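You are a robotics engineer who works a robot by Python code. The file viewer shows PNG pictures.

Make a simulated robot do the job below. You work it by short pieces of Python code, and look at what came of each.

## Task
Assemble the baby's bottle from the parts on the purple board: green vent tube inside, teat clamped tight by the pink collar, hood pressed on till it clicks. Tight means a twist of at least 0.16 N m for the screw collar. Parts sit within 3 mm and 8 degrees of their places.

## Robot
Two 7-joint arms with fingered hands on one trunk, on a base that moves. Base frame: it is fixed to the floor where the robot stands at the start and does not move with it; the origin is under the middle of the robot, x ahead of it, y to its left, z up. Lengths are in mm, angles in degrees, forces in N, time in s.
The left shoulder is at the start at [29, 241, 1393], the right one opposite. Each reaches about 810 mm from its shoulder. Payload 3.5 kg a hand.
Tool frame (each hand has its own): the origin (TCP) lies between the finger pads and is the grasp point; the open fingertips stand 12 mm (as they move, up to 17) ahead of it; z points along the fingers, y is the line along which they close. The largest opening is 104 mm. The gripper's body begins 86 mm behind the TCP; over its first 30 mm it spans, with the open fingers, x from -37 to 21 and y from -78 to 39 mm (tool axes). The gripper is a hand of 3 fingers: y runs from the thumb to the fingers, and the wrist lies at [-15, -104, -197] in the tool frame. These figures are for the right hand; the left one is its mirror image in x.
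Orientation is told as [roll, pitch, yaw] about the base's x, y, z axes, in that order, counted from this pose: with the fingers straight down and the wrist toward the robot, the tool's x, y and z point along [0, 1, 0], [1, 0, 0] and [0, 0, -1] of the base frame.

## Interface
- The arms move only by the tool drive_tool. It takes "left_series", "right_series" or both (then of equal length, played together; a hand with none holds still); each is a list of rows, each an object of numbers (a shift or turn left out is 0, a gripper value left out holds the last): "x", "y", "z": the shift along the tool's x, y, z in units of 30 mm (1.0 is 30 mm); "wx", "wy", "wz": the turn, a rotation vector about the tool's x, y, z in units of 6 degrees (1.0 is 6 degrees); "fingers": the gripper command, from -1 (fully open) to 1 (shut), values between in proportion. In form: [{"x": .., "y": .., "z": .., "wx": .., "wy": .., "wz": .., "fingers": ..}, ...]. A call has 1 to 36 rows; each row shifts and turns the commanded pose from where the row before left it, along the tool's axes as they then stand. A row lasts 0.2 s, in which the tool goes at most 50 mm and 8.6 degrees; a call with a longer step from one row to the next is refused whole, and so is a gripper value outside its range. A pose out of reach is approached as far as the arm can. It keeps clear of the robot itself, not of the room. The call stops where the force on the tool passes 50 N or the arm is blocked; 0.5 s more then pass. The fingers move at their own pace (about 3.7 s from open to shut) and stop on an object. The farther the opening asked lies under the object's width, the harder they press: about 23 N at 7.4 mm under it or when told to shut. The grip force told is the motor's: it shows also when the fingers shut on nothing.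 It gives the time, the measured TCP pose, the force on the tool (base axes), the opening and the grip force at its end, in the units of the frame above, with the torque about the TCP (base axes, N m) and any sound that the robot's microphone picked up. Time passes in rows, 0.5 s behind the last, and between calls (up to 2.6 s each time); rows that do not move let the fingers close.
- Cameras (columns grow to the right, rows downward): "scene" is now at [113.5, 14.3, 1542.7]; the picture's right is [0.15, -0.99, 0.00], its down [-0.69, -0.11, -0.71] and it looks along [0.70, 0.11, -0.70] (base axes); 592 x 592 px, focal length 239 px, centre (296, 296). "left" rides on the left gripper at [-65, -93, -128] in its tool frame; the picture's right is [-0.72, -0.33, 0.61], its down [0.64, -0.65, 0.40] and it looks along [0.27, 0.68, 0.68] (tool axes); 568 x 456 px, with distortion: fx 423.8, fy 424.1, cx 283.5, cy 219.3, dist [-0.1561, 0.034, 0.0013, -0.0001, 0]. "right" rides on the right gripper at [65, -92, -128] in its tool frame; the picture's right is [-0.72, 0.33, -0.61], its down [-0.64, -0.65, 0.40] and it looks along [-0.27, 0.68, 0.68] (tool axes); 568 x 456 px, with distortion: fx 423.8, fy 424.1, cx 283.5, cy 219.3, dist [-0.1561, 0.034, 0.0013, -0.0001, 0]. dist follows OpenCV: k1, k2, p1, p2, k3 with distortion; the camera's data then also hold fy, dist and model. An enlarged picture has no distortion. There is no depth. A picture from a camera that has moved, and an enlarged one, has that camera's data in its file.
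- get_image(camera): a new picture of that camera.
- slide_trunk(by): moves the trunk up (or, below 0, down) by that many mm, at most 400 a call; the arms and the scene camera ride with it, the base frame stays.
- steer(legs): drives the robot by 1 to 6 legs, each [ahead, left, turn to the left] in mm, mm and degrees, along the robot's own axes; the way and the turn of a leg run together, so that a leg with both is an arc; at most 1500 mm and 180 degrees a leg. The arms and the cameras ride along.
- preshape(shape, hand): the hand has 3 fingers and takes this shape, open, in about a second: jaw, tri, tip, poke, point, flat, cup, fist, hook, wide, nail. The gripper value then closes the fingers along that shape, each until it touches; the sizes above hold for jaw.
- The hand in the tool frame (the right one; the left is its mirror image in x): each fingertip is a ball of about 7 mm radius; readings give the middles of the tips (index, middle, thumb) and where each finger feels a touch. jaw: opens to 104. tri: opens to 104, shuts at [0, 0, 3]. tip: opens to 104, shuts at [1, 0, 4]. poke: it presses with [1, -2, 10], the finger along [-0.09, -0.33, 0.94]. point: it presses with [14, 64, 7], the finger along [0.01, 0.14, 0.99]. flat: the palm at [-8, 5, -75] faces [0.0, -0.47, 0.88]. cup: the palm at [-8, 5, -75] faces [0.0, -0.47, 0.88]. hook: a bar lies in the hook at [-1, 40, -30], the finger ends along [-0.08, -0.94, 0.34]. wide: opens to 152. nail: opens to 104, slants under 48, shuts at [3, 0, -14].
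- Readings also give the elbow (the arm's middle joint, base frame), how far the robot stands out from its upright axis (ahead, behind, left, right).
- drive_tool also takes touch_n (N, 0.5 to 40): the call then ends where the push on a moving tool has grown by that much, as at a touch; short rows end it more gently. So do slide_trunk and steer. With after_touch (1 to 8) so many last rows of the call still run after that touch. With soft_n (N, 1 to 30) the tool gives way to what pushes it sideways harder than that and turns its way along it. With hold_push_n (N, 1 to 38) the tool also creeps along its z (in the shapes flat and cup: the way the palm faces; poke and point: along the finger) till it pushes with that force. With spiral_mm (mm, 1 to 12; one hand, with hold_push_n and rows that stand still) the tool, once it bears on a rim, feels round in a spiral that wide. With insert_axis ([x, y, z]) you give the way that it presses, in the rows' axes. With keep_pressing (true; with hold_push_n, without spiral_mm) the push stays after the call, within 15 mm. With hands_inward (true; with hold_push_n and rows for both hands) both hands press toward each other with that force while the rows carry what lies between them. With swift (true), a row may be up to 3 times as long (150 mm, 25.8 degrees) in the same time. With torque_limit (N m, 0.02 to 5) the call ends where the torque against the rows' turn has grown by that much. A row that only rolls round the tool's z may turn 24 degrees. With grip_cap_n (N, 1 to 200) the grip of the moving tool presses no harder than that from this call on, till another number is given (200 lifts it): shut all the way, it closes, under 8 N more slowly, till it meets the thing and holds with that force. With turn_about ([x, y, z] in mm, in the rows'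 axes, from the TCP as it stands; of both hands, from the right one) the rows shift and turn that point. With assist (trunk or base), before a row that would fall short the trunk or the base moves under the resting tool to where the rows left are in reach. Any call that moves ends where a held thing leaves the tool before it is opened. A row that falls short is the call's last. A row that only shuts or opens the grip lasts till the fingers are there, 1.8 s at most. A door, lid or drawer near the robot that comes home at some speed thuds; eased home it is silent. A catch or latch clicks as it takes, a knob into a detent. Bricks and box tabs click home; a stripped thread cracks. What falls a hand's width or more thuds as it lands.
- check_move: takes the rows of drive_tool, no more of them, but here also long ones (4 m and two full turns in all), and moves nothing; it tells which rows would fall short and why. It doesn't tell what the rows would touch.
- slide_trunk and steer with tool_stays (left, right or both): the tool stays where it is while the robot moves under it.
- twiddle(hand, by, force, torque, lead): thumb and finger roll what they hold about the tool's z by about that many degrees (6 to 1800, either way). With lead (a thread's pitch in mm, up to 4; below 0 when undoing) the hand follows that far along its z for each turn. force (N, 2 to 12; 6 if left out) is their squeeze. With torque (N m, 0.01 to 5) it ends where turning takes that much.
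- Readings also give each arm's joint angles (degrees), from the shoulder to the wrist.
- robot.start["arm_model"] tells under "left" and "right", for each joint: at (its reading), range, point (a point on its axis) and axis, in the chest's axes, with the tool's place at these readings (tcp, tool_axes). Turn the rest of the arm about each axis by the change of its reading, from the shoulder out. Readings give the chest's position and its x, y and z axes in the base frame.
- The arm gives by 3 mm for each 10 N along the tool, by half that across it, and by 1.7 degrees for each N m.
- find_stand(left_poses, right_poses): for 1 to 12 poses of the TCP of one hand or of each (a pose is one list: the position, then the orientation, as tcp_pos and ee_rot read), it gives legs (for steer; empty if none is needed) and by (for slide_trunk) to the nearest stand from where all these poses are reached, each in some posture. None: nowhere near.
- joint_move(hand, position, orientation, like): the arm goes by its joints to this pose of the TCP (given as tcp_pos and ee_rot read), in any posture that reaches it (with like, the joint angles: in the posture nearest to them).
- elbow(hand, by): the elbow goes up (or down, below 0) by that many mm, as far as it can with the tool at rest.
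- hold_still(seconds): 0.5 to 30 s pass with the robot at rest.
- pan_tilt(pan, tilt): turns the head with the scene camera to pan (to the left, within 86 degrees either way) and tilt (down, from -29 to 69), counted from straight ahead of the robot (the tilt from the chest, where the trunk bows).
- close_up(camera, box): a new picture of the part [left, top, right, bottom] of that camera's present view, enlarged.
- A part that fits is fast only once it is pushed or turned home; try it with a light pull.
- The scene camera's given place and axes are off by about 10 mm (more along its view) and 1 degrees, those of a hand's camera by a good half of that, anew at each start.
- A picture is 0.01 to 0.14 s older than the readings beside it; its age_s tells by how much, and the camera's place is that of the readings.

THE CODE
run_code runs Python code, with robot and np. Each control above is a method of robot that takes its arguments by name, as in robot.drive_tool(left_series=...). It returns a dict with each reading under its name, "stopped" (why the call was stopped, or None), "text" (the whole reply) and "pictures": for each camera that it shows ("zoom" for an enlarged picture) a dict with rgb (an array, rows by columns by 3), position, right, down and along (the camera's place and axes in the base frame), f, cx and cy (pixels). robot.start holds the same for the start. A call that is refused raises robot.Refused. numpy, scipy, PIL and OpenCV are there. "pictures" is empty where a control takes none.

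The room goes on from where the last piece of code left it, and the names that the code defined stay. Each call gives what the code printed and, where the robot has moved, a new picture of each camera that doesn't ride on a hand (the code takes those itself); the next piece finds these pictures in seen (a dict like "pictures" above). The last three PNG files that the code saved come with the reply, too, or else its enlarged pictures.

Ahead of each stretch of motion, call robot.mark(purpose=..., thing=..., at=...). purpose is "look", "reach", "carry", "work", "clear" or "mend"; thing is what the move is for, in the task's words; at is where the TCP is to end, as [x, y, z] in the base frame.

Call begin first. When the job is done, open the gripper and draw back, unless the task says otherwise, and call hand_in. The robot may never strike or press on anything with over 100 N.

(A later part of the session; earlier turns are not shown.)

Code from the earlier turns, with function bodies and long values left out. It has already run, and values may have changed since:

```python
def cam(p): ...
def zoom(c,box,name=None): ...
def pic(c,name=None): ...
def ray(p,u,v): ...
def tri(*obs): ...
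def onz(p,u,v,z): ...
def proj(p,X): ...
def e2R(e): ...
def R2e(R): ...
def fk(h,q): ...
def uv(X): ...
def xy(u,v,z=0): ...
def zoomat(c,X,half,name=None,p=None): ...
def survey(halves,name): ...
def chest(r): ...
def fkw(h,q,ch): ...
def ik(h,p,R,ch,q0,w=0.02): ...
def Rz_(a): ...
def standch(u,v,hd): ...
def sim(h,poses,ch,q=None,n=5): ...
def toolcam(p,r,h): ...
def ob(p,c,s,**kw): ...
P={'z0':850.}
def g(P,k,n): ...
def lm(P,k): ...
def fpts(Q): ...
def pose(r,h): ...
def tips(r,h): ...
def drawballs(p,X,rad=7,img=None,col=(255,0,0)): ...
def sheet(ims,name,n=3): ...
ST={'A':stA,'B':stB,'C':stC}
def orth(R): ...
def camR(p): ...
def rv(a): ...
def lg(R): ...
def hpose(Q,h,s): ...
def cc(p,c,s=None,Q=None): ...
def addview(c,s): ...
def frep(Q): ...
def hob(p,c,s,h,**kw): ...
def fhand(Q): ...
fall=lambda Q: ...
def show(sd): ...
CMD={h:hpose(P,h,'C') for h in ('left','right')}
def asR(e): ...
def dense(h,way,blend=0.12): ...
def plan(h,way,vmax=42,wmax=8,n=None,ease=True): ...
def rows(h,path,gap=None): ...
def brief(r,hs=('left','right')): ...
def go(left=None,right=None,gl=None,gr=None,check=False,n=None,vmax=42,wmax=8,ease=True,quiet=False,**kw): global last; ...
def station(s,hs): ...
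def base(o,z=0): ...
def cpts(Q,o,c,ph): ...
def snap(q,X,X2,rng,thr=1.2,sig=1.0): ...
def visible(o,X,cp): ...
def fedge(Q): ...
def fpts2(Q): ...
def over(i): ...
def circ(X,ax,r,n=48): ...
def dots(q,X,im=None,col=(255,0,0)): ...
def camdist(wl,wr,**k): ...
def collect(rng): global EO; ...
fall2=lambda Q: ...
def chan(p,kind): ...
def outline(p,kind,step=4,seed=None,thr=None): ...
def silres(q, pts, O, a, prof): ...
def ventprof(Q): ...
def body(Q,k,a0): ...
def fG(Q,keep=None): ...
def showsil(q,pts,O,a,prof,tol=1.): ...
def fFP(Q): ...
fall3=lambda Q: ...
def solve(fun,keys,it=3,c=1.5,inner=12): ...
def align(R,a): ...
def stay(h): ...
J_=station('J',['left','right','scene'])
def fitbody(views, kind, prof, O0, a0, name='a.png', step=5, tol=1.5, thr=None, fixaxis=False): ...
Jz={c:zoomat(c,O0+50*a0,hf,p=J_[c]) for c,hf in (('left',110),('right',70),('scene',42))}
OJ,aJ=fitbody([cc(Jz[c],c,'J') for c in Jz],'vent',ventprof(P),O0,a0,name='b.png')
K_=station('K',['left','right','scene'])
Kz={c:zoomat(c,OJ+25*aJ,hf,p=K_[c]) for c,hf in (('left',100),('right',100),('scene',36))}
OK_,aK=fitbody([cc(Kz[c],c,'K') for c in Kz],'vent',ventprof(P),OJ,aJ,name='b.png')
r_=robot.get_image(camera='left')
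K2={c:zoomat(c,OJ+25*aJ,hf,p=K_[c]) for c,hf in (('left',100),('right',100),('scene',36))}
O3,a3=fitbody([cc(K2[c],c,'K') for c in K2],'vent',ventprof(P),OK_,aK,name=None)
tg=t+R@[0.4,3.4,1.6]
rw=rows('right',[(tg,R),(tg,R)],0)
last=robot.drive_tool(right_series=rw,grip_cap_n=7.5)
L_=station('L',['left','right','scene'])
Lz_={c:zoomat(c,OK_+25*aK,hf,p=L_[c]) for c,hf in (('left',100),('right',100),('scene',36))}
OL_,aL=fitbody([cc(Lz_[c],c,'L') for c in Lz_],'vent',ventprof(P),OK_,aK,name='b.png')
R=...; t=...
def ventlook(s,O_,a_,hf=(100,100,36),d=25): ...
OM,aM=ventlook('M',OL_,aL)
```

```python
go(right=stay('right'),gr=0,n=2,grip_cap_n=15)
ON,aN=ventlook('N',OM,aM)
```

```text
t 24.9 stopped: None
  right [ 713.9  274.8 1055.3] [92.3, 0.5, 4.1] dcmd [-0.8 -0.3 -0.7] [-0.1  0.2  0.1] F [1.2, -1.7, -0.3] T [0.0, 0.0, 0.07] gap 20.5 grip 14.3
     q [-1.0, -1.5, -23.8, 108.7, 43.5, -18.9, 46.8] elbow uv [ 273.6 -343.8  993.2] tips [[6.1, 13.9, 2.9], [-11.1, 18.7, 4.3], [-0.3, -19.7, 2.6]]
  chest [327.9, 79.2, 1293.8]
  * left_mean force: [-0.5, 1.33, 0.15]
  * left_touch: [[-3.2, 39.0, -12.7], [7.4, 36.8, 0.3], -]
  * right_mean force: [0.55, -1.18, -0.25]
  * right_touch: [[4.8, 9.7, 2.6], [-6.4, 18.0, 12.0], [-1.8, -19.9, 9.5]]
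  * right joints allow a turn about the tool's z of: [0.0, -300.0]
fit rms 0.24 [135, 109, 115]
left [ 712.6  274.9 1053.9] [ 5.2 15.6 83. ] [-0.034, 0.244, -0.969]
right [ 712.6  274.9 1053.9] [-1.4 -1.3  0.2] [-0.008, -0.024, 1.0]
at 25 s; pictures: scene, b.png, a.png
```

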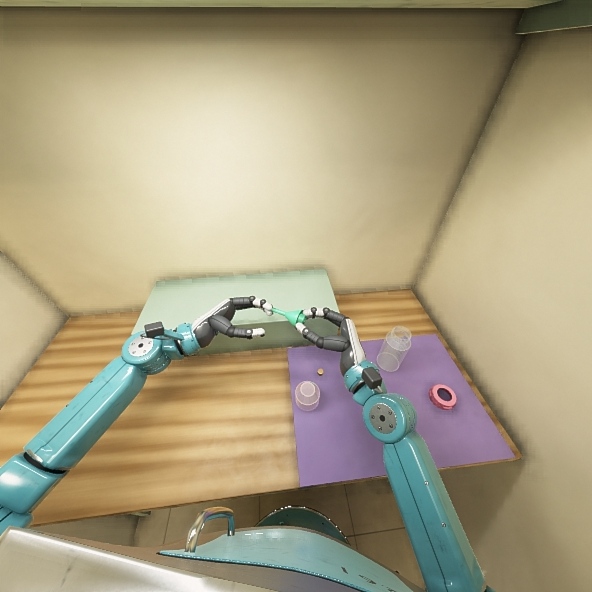

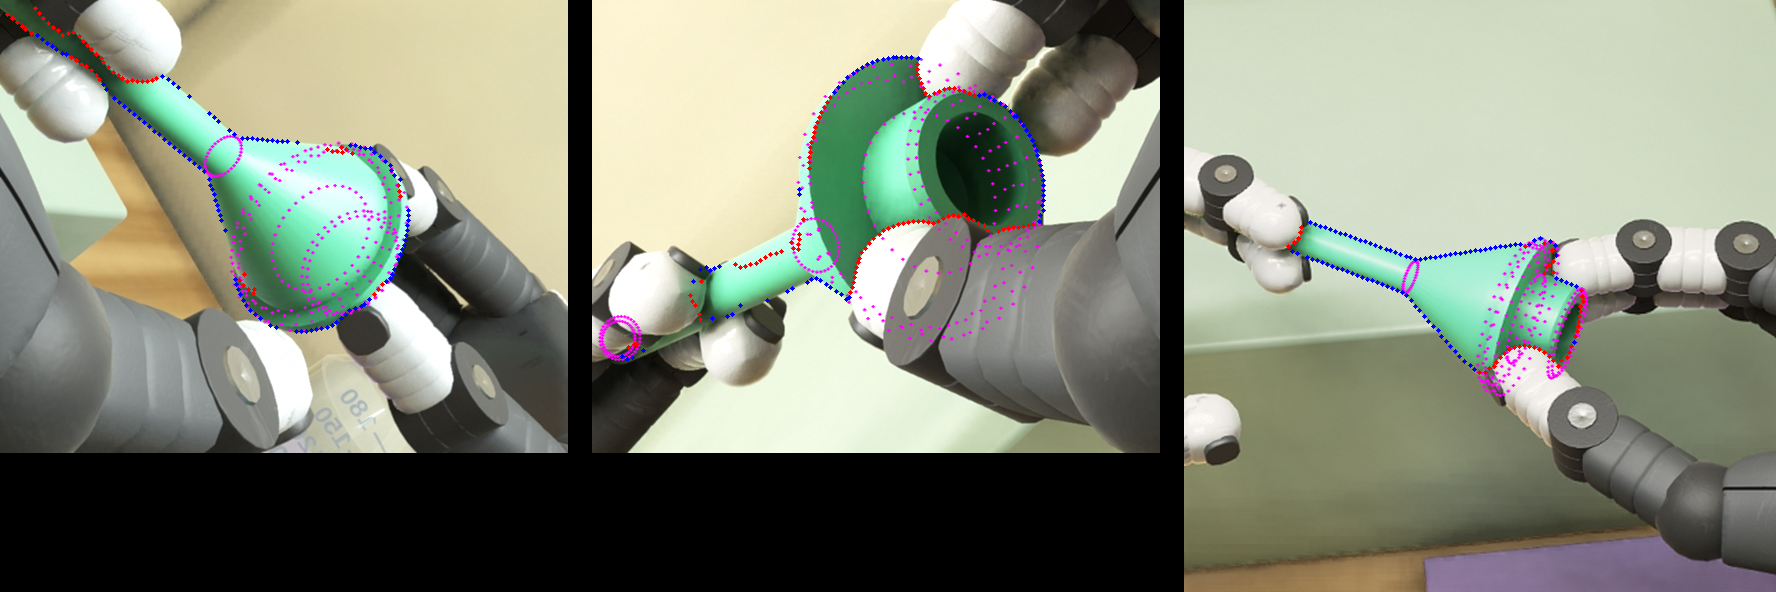

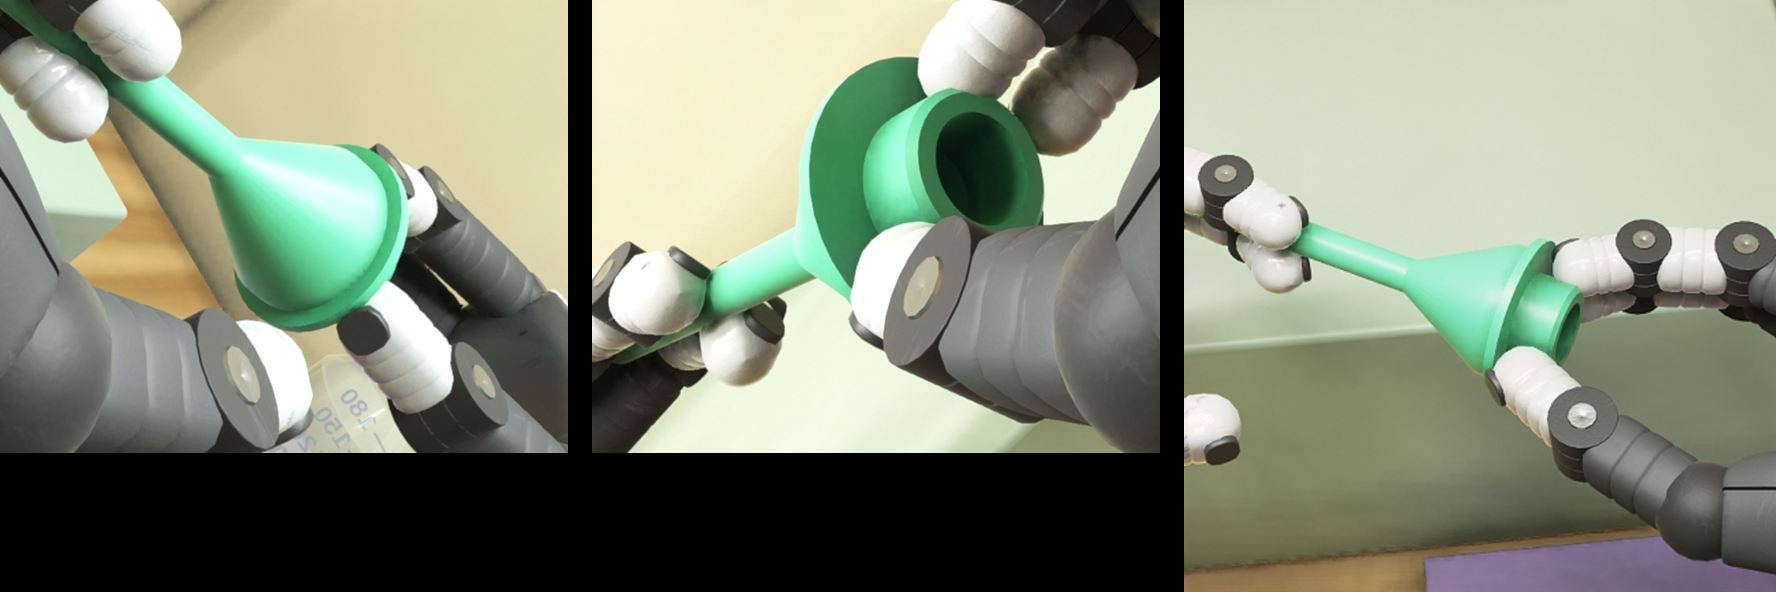

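```python
CMD['left']=hpose(P,'left','N');tl=CMD['left'][0]
robot.mark(purpose='mend',thing='green vent tube (slide the left fingers off it)',at=(tl+65*aN).tolist())
go(left=[(tl+15*aN,None)],n=5);brief(last,['right'])
OO,aO=ventlook('O',ON,aN)
```

```text
t 26.4 stopped: stopped in row 5 (right hand): the held thing left the tool; the commanded pose is now the measured one
  left [ 669.2  362.2 1060.6] [-90.2, 0.1, 19.6] dcmd [ 0.6 -0.6  1.1] [-0.1 -0.   0. ] F [-0.5, -0.7, -0.3] T [0.0, -0.01, -0.01] gap 46.5 grip 0.0
     q [3.5, 33.2, -9.3, 104.2, 115.0, -39.0, 10.3] elbow uv [ 460.5  250.5 1039.4] tips [[-5.9, 29.2, 4.4], [11.0, 31.8, 4.5], [0.1, -31.3, 3.1]]
  chest [327.9, 79.3, 1293.8]
  * left_touch: [[-2.0, 40.0, -11.6], [7.1, 38.2, -1.9], -]
  * left joints allow a turn about the tool's z of: [110.0, -180.0]
  * stopped in row 5 (right hand): the held thing left the tool; the commanded pose is now the measured one
t 26.4 stopped: stopped in row 5 (right hand): the held thing left the tool; the commanded pose is now the measured one
  right [ 714.   275.1 1055.6] [92.3, 0.4, 4.1] dcmd [-0.7 -0.  -0.4] [-0.1  0.1  0.1] F [-0.3, -0.7, -0.2] T [0.04, 0.0, 0.01] gap 8.6 grip 0.0
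     q [-1.0, -1.6, -23.8, 108.7, 43.4, -18.9, 46.8] elbow uv [ 276.1 -341.   992.1] tips [[6.2, 7.6, 2.6], [-11.0, 8.6, 2.7], [-0.2, -6.5, 0.4]]
  chest [327.9, 79.3, 1293.8]
  * left_touch: [[-2.0, 40.0, -11.6], [7.1, 38.2, -1.9], -]
  * left joints allow a turn about the tool's z of: [110.0, -180.0]
  * stopped in row 5 (right hand): the held thing left the tool; the commanded pose is now the measured one
fit rms 0.32 [125, 107, 131]
left [ 715.4  289.9 1055.8] [ 5.  19.3 83.6] [-0.039, 0.211, -0.977]
right [ 715.4  289.9 1055.8] [-0.3  2.5 14.7] [-0.006, -0.058, 0.998]
at 27 s; pictures: scene, b.png, a.png
```

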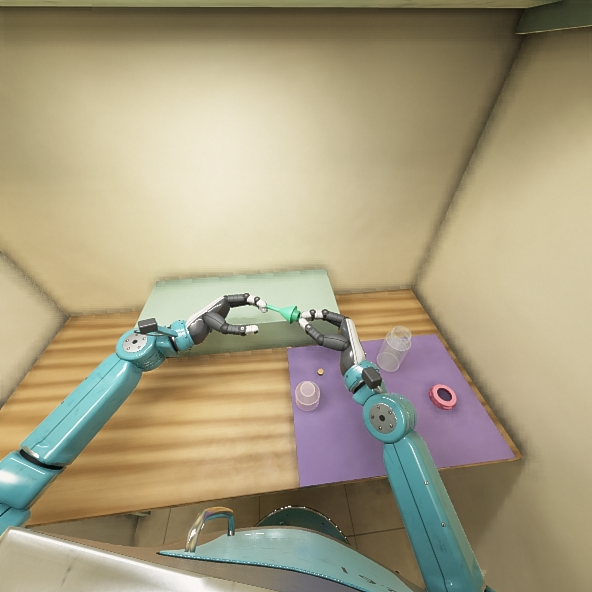

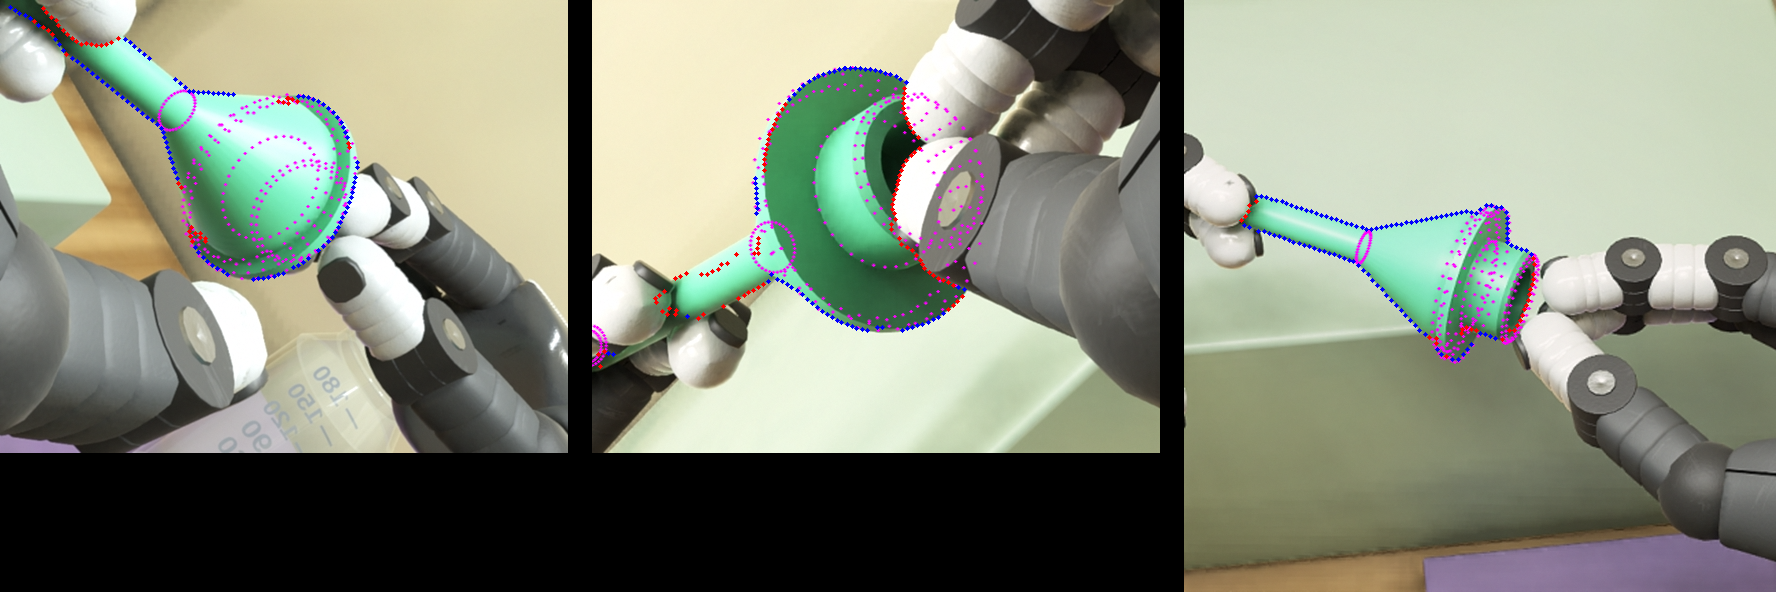

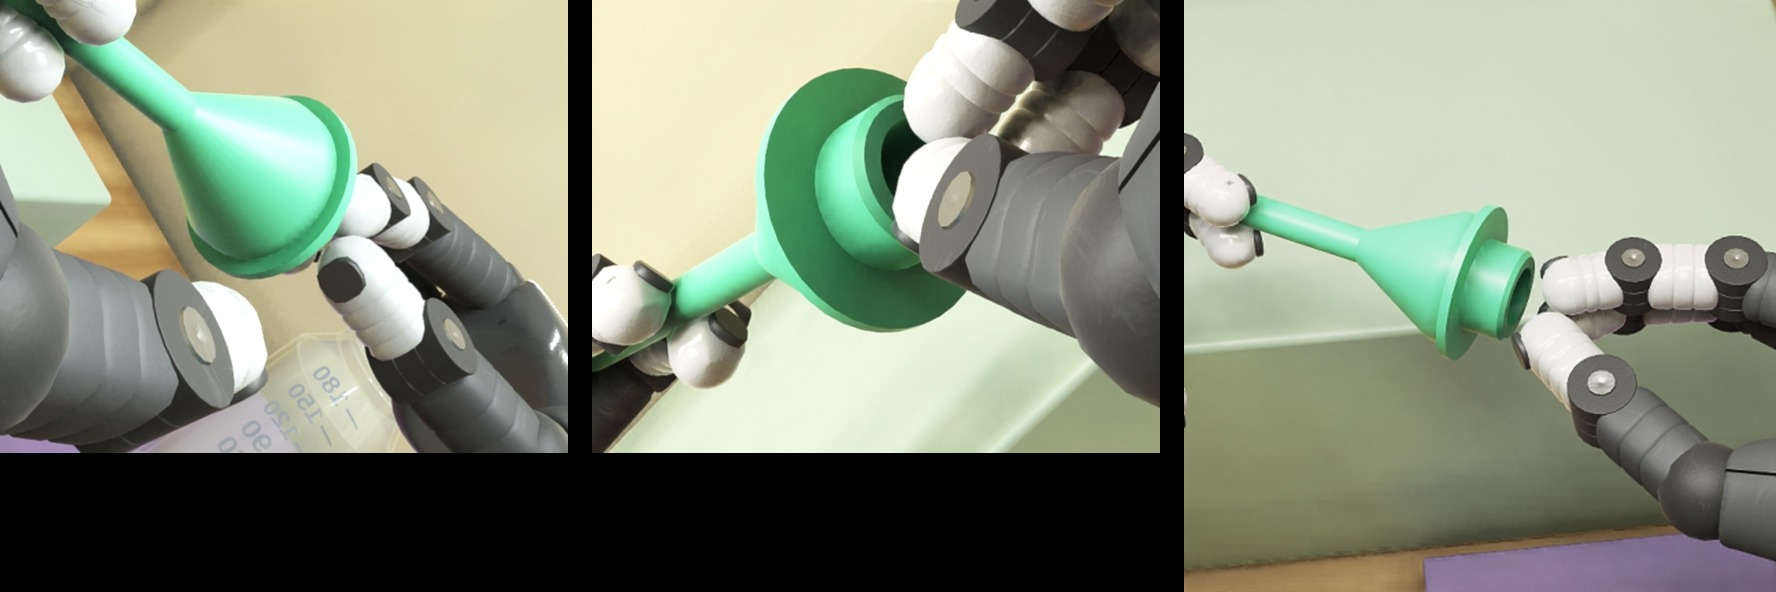

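```python
def series(h,path,gap=None,**kw):
    global last
    last=r=robot.drive_tool(**{h+'_series':rows(h,path,gap)},**kw);CMD[h]=path[-1];brief(r,[h])
    if r['stopped'] or 'hold_push_n' in kw or 'soft_n' in kw: CMD[h]=pose(r,h)
    return r
for h in('left','right'): CMD[h]=hpose(P,h,'O')
Rh=align(CMD['right'][1],aO);tg=OO+15*aO-Rh@[-1.6,.6,0]
go(right=[(tg,Rh)],n=4,check=True)
robot.mark(purpose='mend',thing='green vent tube (take it by the flange)',at=tg.tolist())
series('right',[CMD['right']]+plan('right',[(tg,Rh)],n=4),gap=56)
OP,aP=ventlook('P',OO,aO,d=18)
```

```text
4 rows: every row is in reach
right fingertips at the last pose, as now bent (base frame): [[720.0, 310.0, 1065.0], [721.0, 310.0, 1048.0], [702.0, 306.0, 1059.0]]
t 28.7 stopped: None
  right [ 712.2  305.6 1058.2] [92.2, 0.3, 7.3] dcmd [-0.7  0.9  0.2] [ 0.2  0.  -0.1] F [0.3, -0.3, -0.5] T [0.0, 0.01, 0.01] gap 53.5 grip 0.1
     q [4.2, -1.7, -27.4, 104.0, 42.4, -18.2, 49.6] elbow uv [ 303.5 -348.8  993.6] tips [[6.8, 34.1, 4.2], [-10.5, 35.1, 4.1], [0.5, -34.8, 2.9]]
  chest [328.0, 79.2, 1293.9]
  * left_touch: [[-2.1, 39.6, -13.1], [7.5, 38.5, -2.9], -]
  * right joints allow a turn about the tool's z of: [0.0, -270.0]
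fit rms 0.27 [136, 161, 128]
left [ 713.   289.8 1056.2] [ 4.6 16.9 82.8] [-0.028, 0.235, -0.972]
right [ 713.   289.8 1056.2] [ -1.4  -1.2 -15.8] [-0.014, 0.023, 1.0]
at 29 s; pictures: scene, b.png, a.png
```

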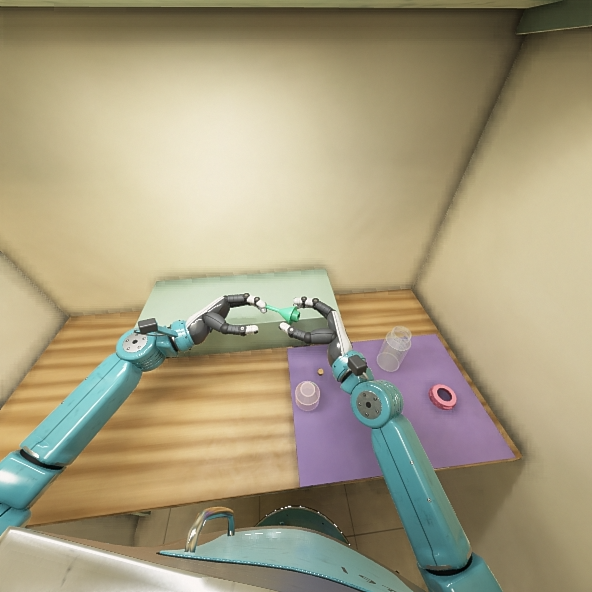

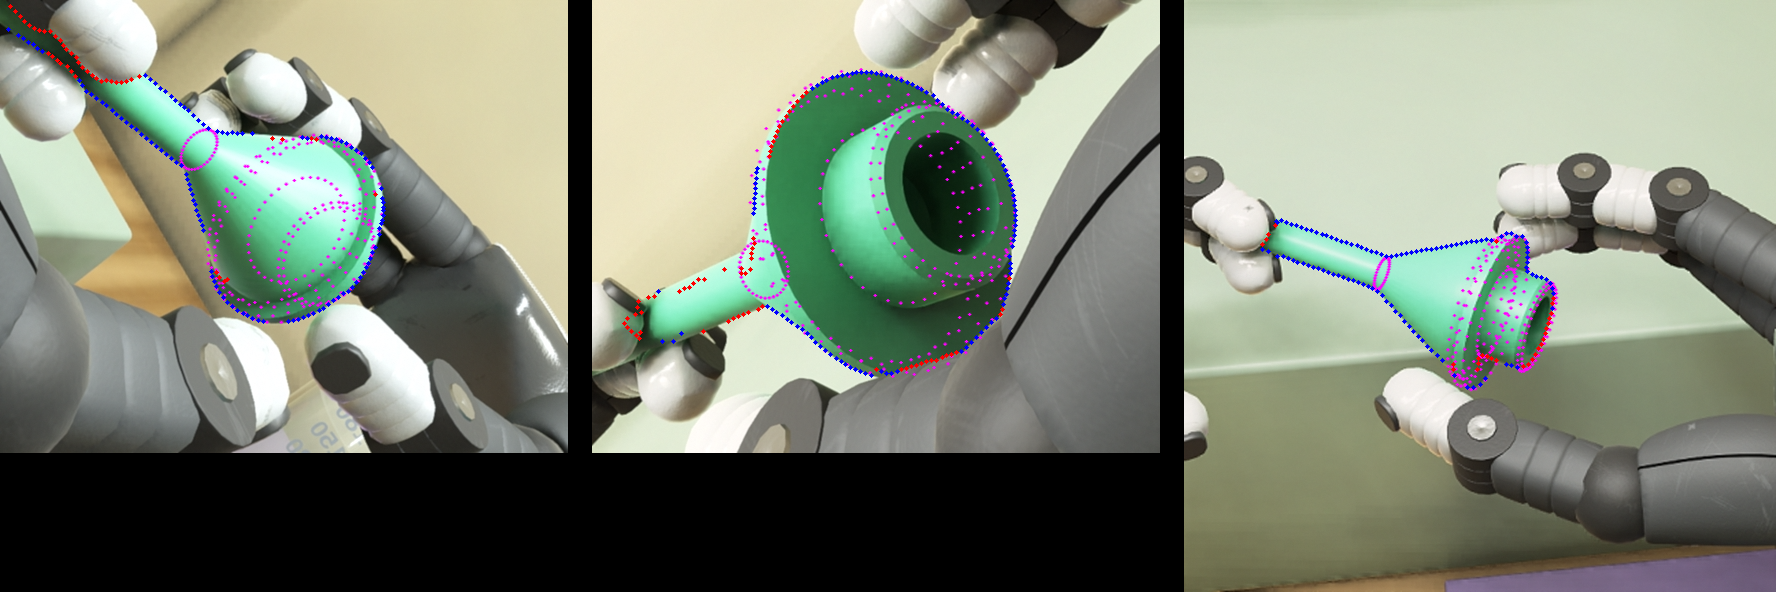

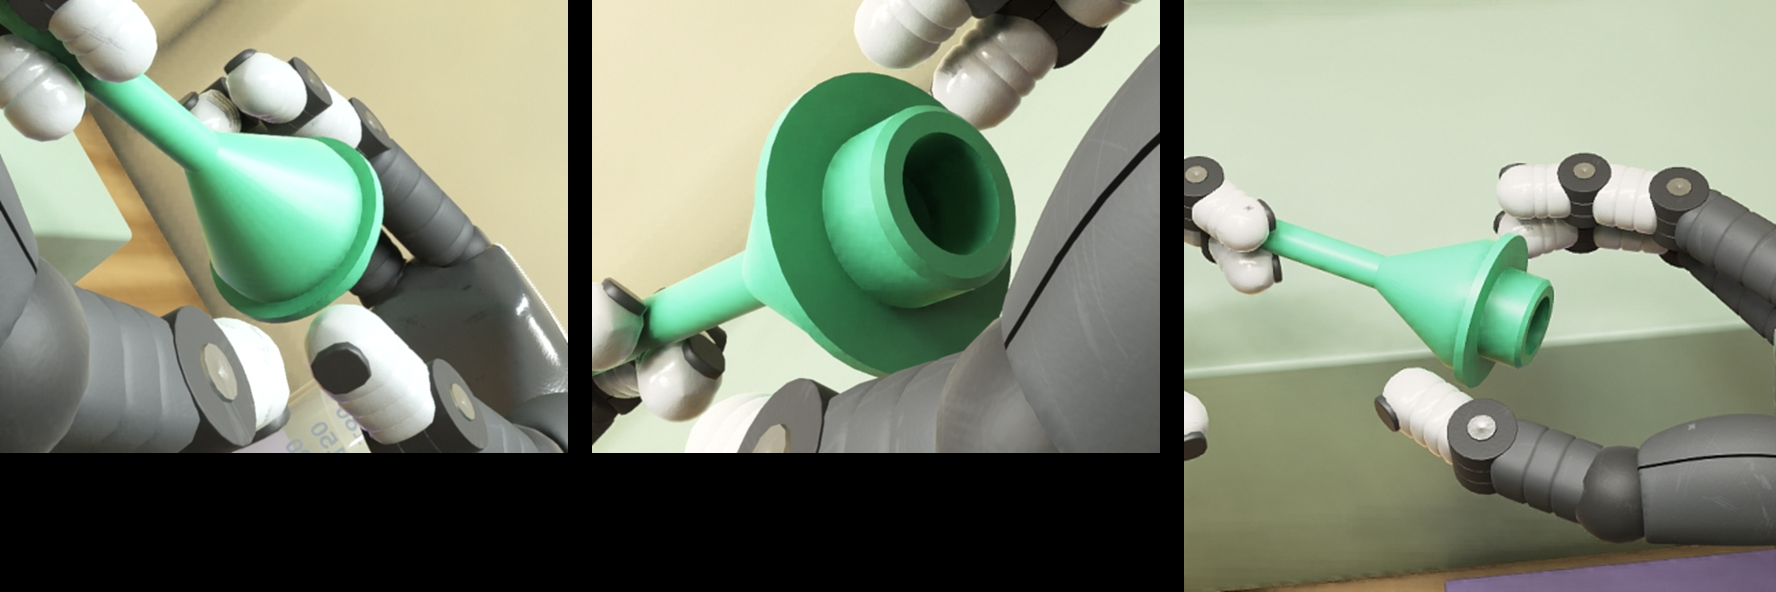

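```python
go(right=stay('right'),gr=0,n=2,grip_cap_n=24)
OQ,aQ=ventlook('Q',OP,aP,d=18)
```

```text
t 30.8 stopped: None
  right [ 710.4  309.  1059.5] [92.2, 0.2, 7.2] dcmd [-2.5  4.3  1.5] [ 0.2 -0.  -0.2] F [-0.1, 6.6, 2.3] T [-0.04, -0.05, -0.09] gap 23.1 grip 23.1
     q [4.2, -2.4, -27.4, 103.8, 41.7, -18.4, 49.5] elbow uv [ 301.  -344.1  992.5] tips [[6.6, 16.2, 2.2], [-10.5, 20.4, 3.1], [0.7, -15.8, 2.5]]
  chest [327.9, 79.2, 1293.9]
  * left_mean force: [0.02, -2.48, -0.58]
  * left_touch: [[-2.0, 40.1, -12.6], [7.2, 38.1, -0.9], -]
  * right_mean force: [-0.03, 2.17, 0.76]
  * right_touch: [[4.1, 15.7, -2.8], [-9.5, 15.7, 1.1], [-0.1, -14.8, -6.6]]
  * right joints allow a turn about the tool's z of: [0.0, -270.0]
fit rms 0.27 [120, 64, 109]
left [ 715.8  286.1 1053.6] [ 6.  19.  83.6] [-0.054, 0.18, -0.982]
right [ 715.8  286.1 1053.6] [ -5.    2.5 -23.6] [0.021, -0.027, 0.999]
at 31 s; pictures: scene, b.png, a.png
```

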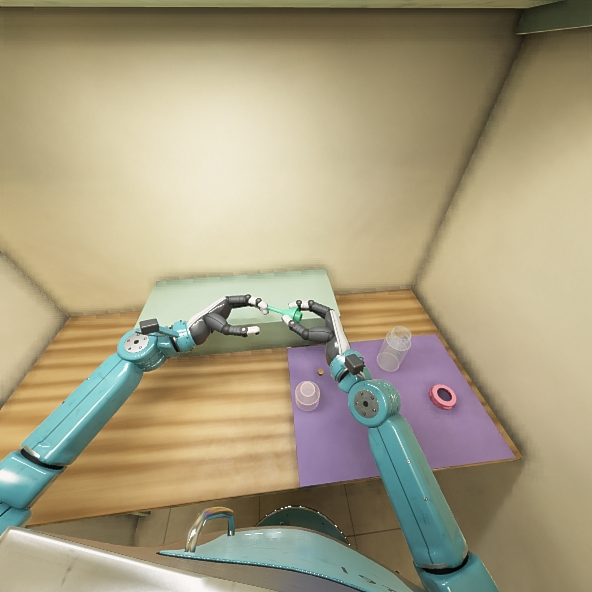

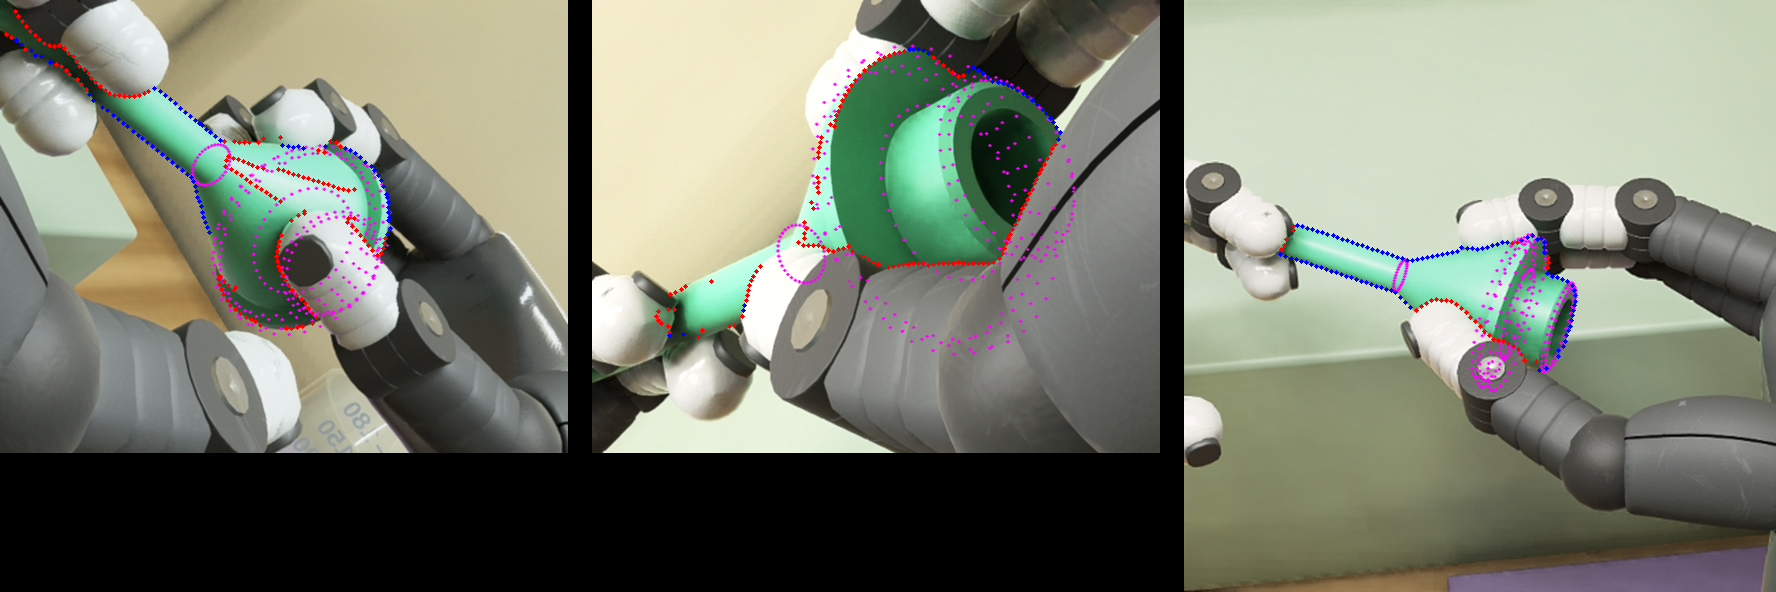

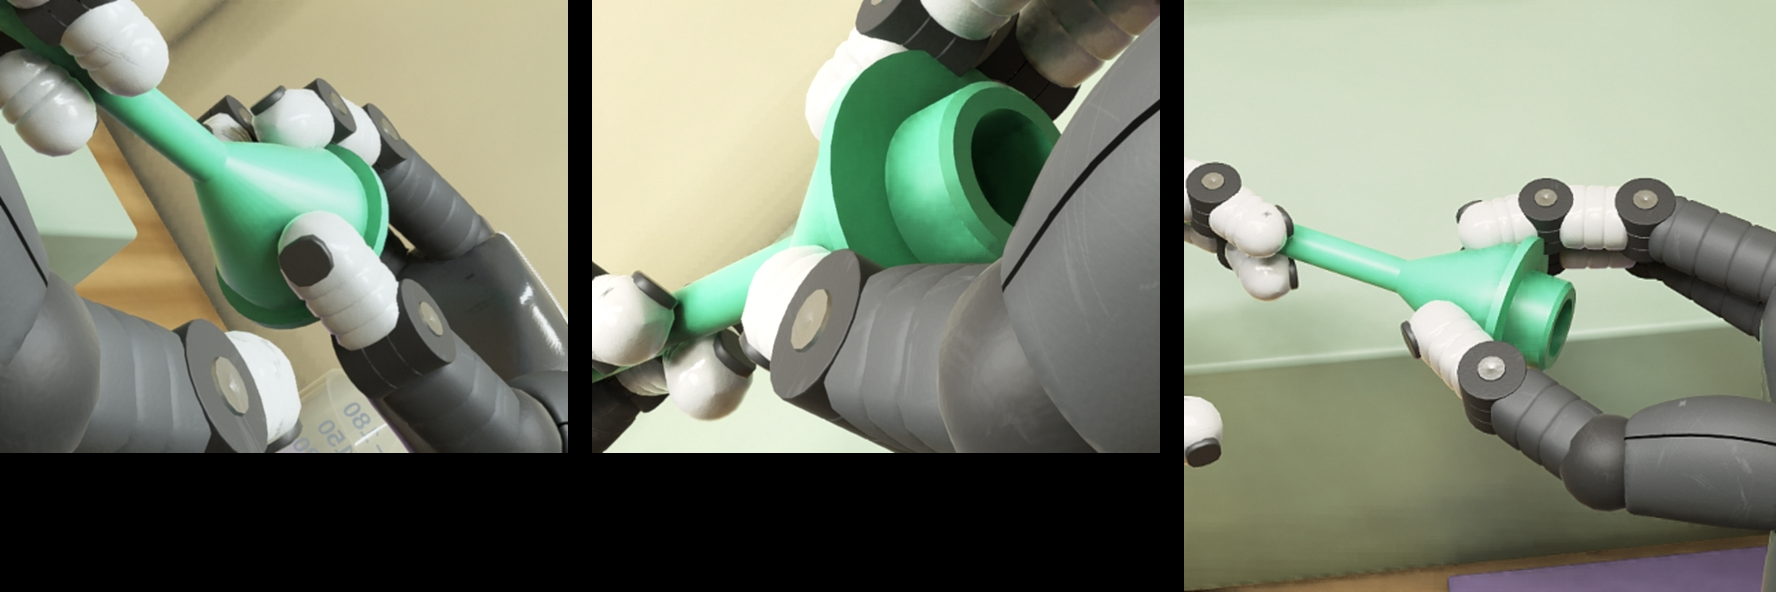

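```python
t,R=CMD['right']
go(right=[(t+R@[-0.7,-0.8,0],R)],gr=30,n=3)
OR_,aR=ventlook('R',(OP+OQ)/2,aP,d=18)
```

```text
t 32.7 stopped: None
  right [ 709.5  306.8 1059.7] [92.2, 0.2, 7.3] dcmd [-0.1 -2.1  0.9] [-0.  -0.   0.1] F [-0.4, 3.7, 2.9] T [0.01, -0.01, 0.01] gap 31.2 grip 0.1
     q [4.2, -1.9, -27.6, 103.8, 42.3, -18.1, 49.5] elbow uv [ 302.8 -347.9  992.1] tips [[7.1, 19.2, 3.1], [-9.9, 22.5, 3.8], [1.3, -20.6, 1.8]]
  chest [327.9, 79.2, 1293.9]
  * left_touch: [[-1.3, 41.0, -12.7], [7.2, 37.8, -0.2], -]
  * right_touch: [[4.3, 16.2, -0.2], -, [-0.1, -16.4, -4.8]]
  * right joints allow a turn about the tool's z of: [0.0, -270.0]
fit rms 0.37 [118, 80, 109]
left [ 712.7  287.  1053.9] [ 5.2 18.7 83.4] [-0.021, 0.245, -0.969]
right [ 712.7  287.  1053.9] [ -5.    0.7 -20.3] [-0.011, 0.039, 0.999]
at 33 s; pictures: scene, b.png, a.png
```

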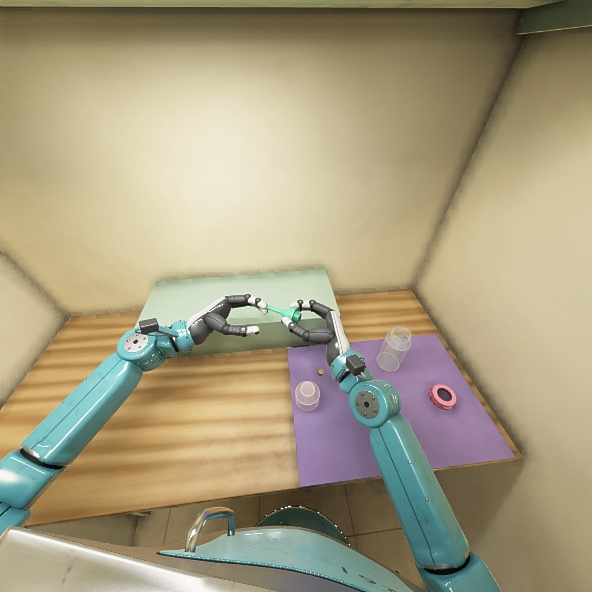

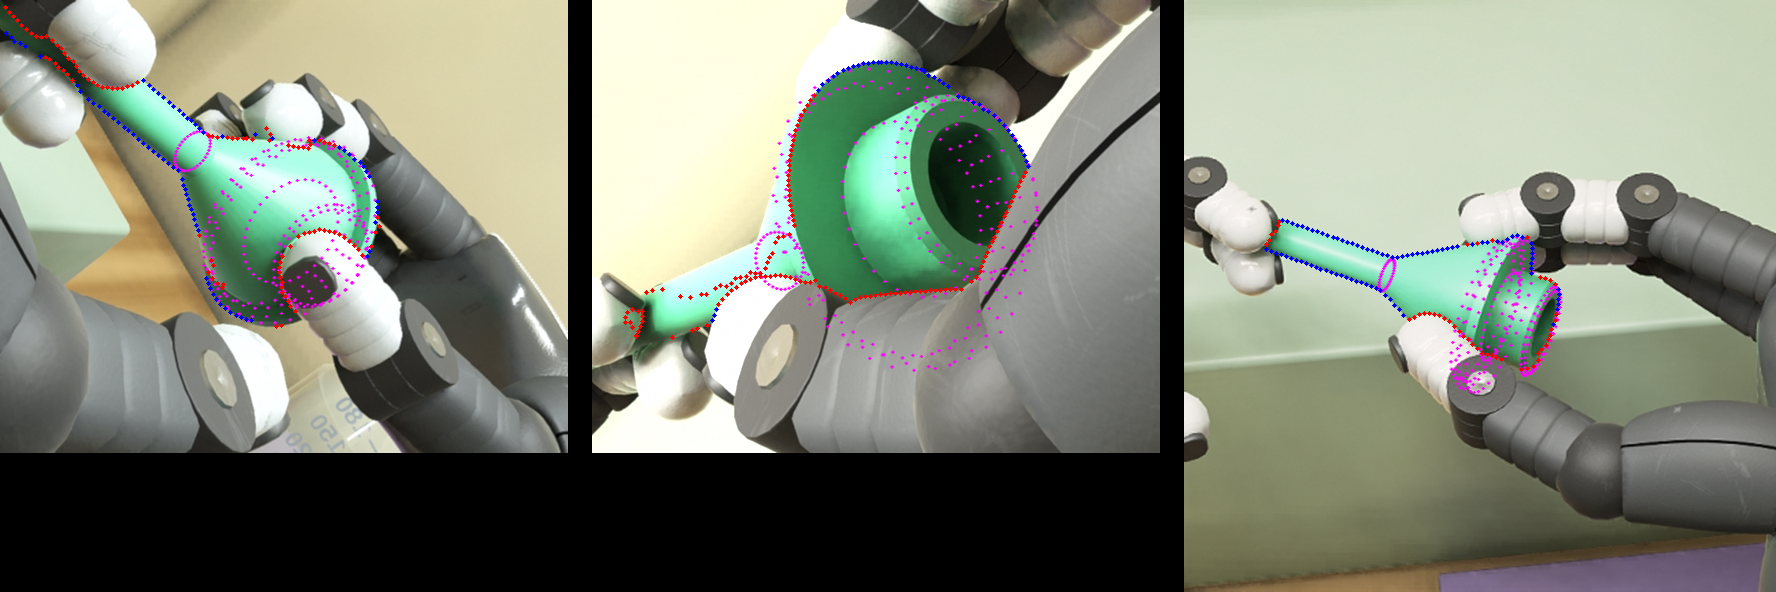

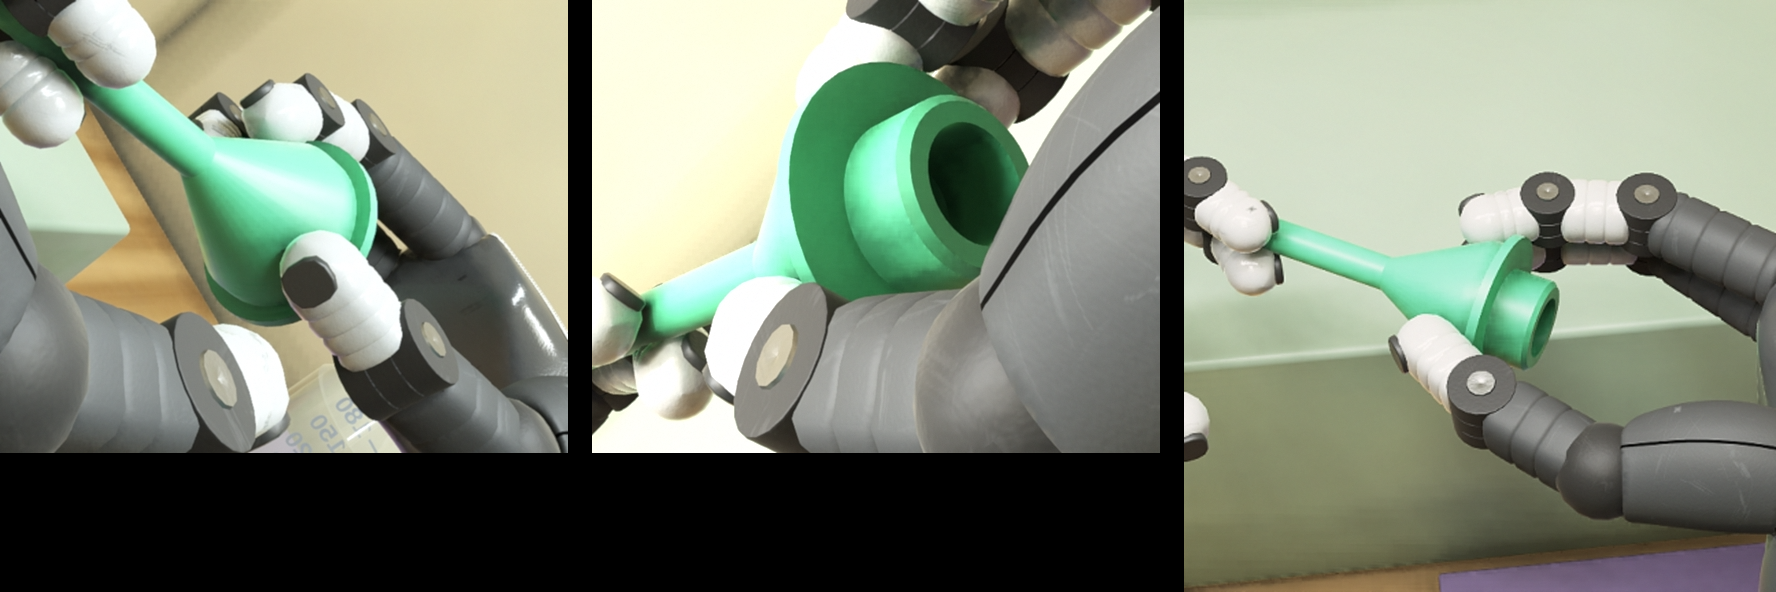

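```python
t,R=CMD['right']=hpose(P,'right','R')
go(right=[(t+R@[-2.6,0.8,-1.0],R)],gr=42,n=3)
OS,aS=ventlook('S',OR_,aR,d=18)
```

```text
t 34.6 stopped: None
  right [ 713.7  304.4 1055.8] [92.2, 0.3, 7.2] dcmd [ 3.3 -1.6 -1.3] [-0.   0.1 -0.1] F [0.2, -0.1, 0.0] T [0.0, 0.01, 0.0] gap 43.5 grip 0.0
     q [4.5, -1.0, -27.7, 103.4, 43.1, -17.4, 49.4] elbow uv [ 303.7 -352.6  994.3] tips [[6.1, 29.3, 4.0], [-11.1, 29.7, 3.7], [0.6, -29.1, 3.4]]
  chest [327.9, 79.2, 1293.9]
  * left_touch: [[-1.9, 39.9, -11.9], [7.1, 38.3, -1.8], -]
  * right joints allow a turn about the tool's z of: [0.0, -270.0]
fit rms 0.17 [130, 161, 128]
left [ 717.3  290.6 1056. ] [ 4.6 20.3 84.8] [-0.03, 0.194, -0.98]
right [ 717.3  290.6 1056. ] [  0.7   1.8 -14.2] [-0.011, -0.021, 1.0]
at 35 s; pictures: scene, b.png, a.png
```

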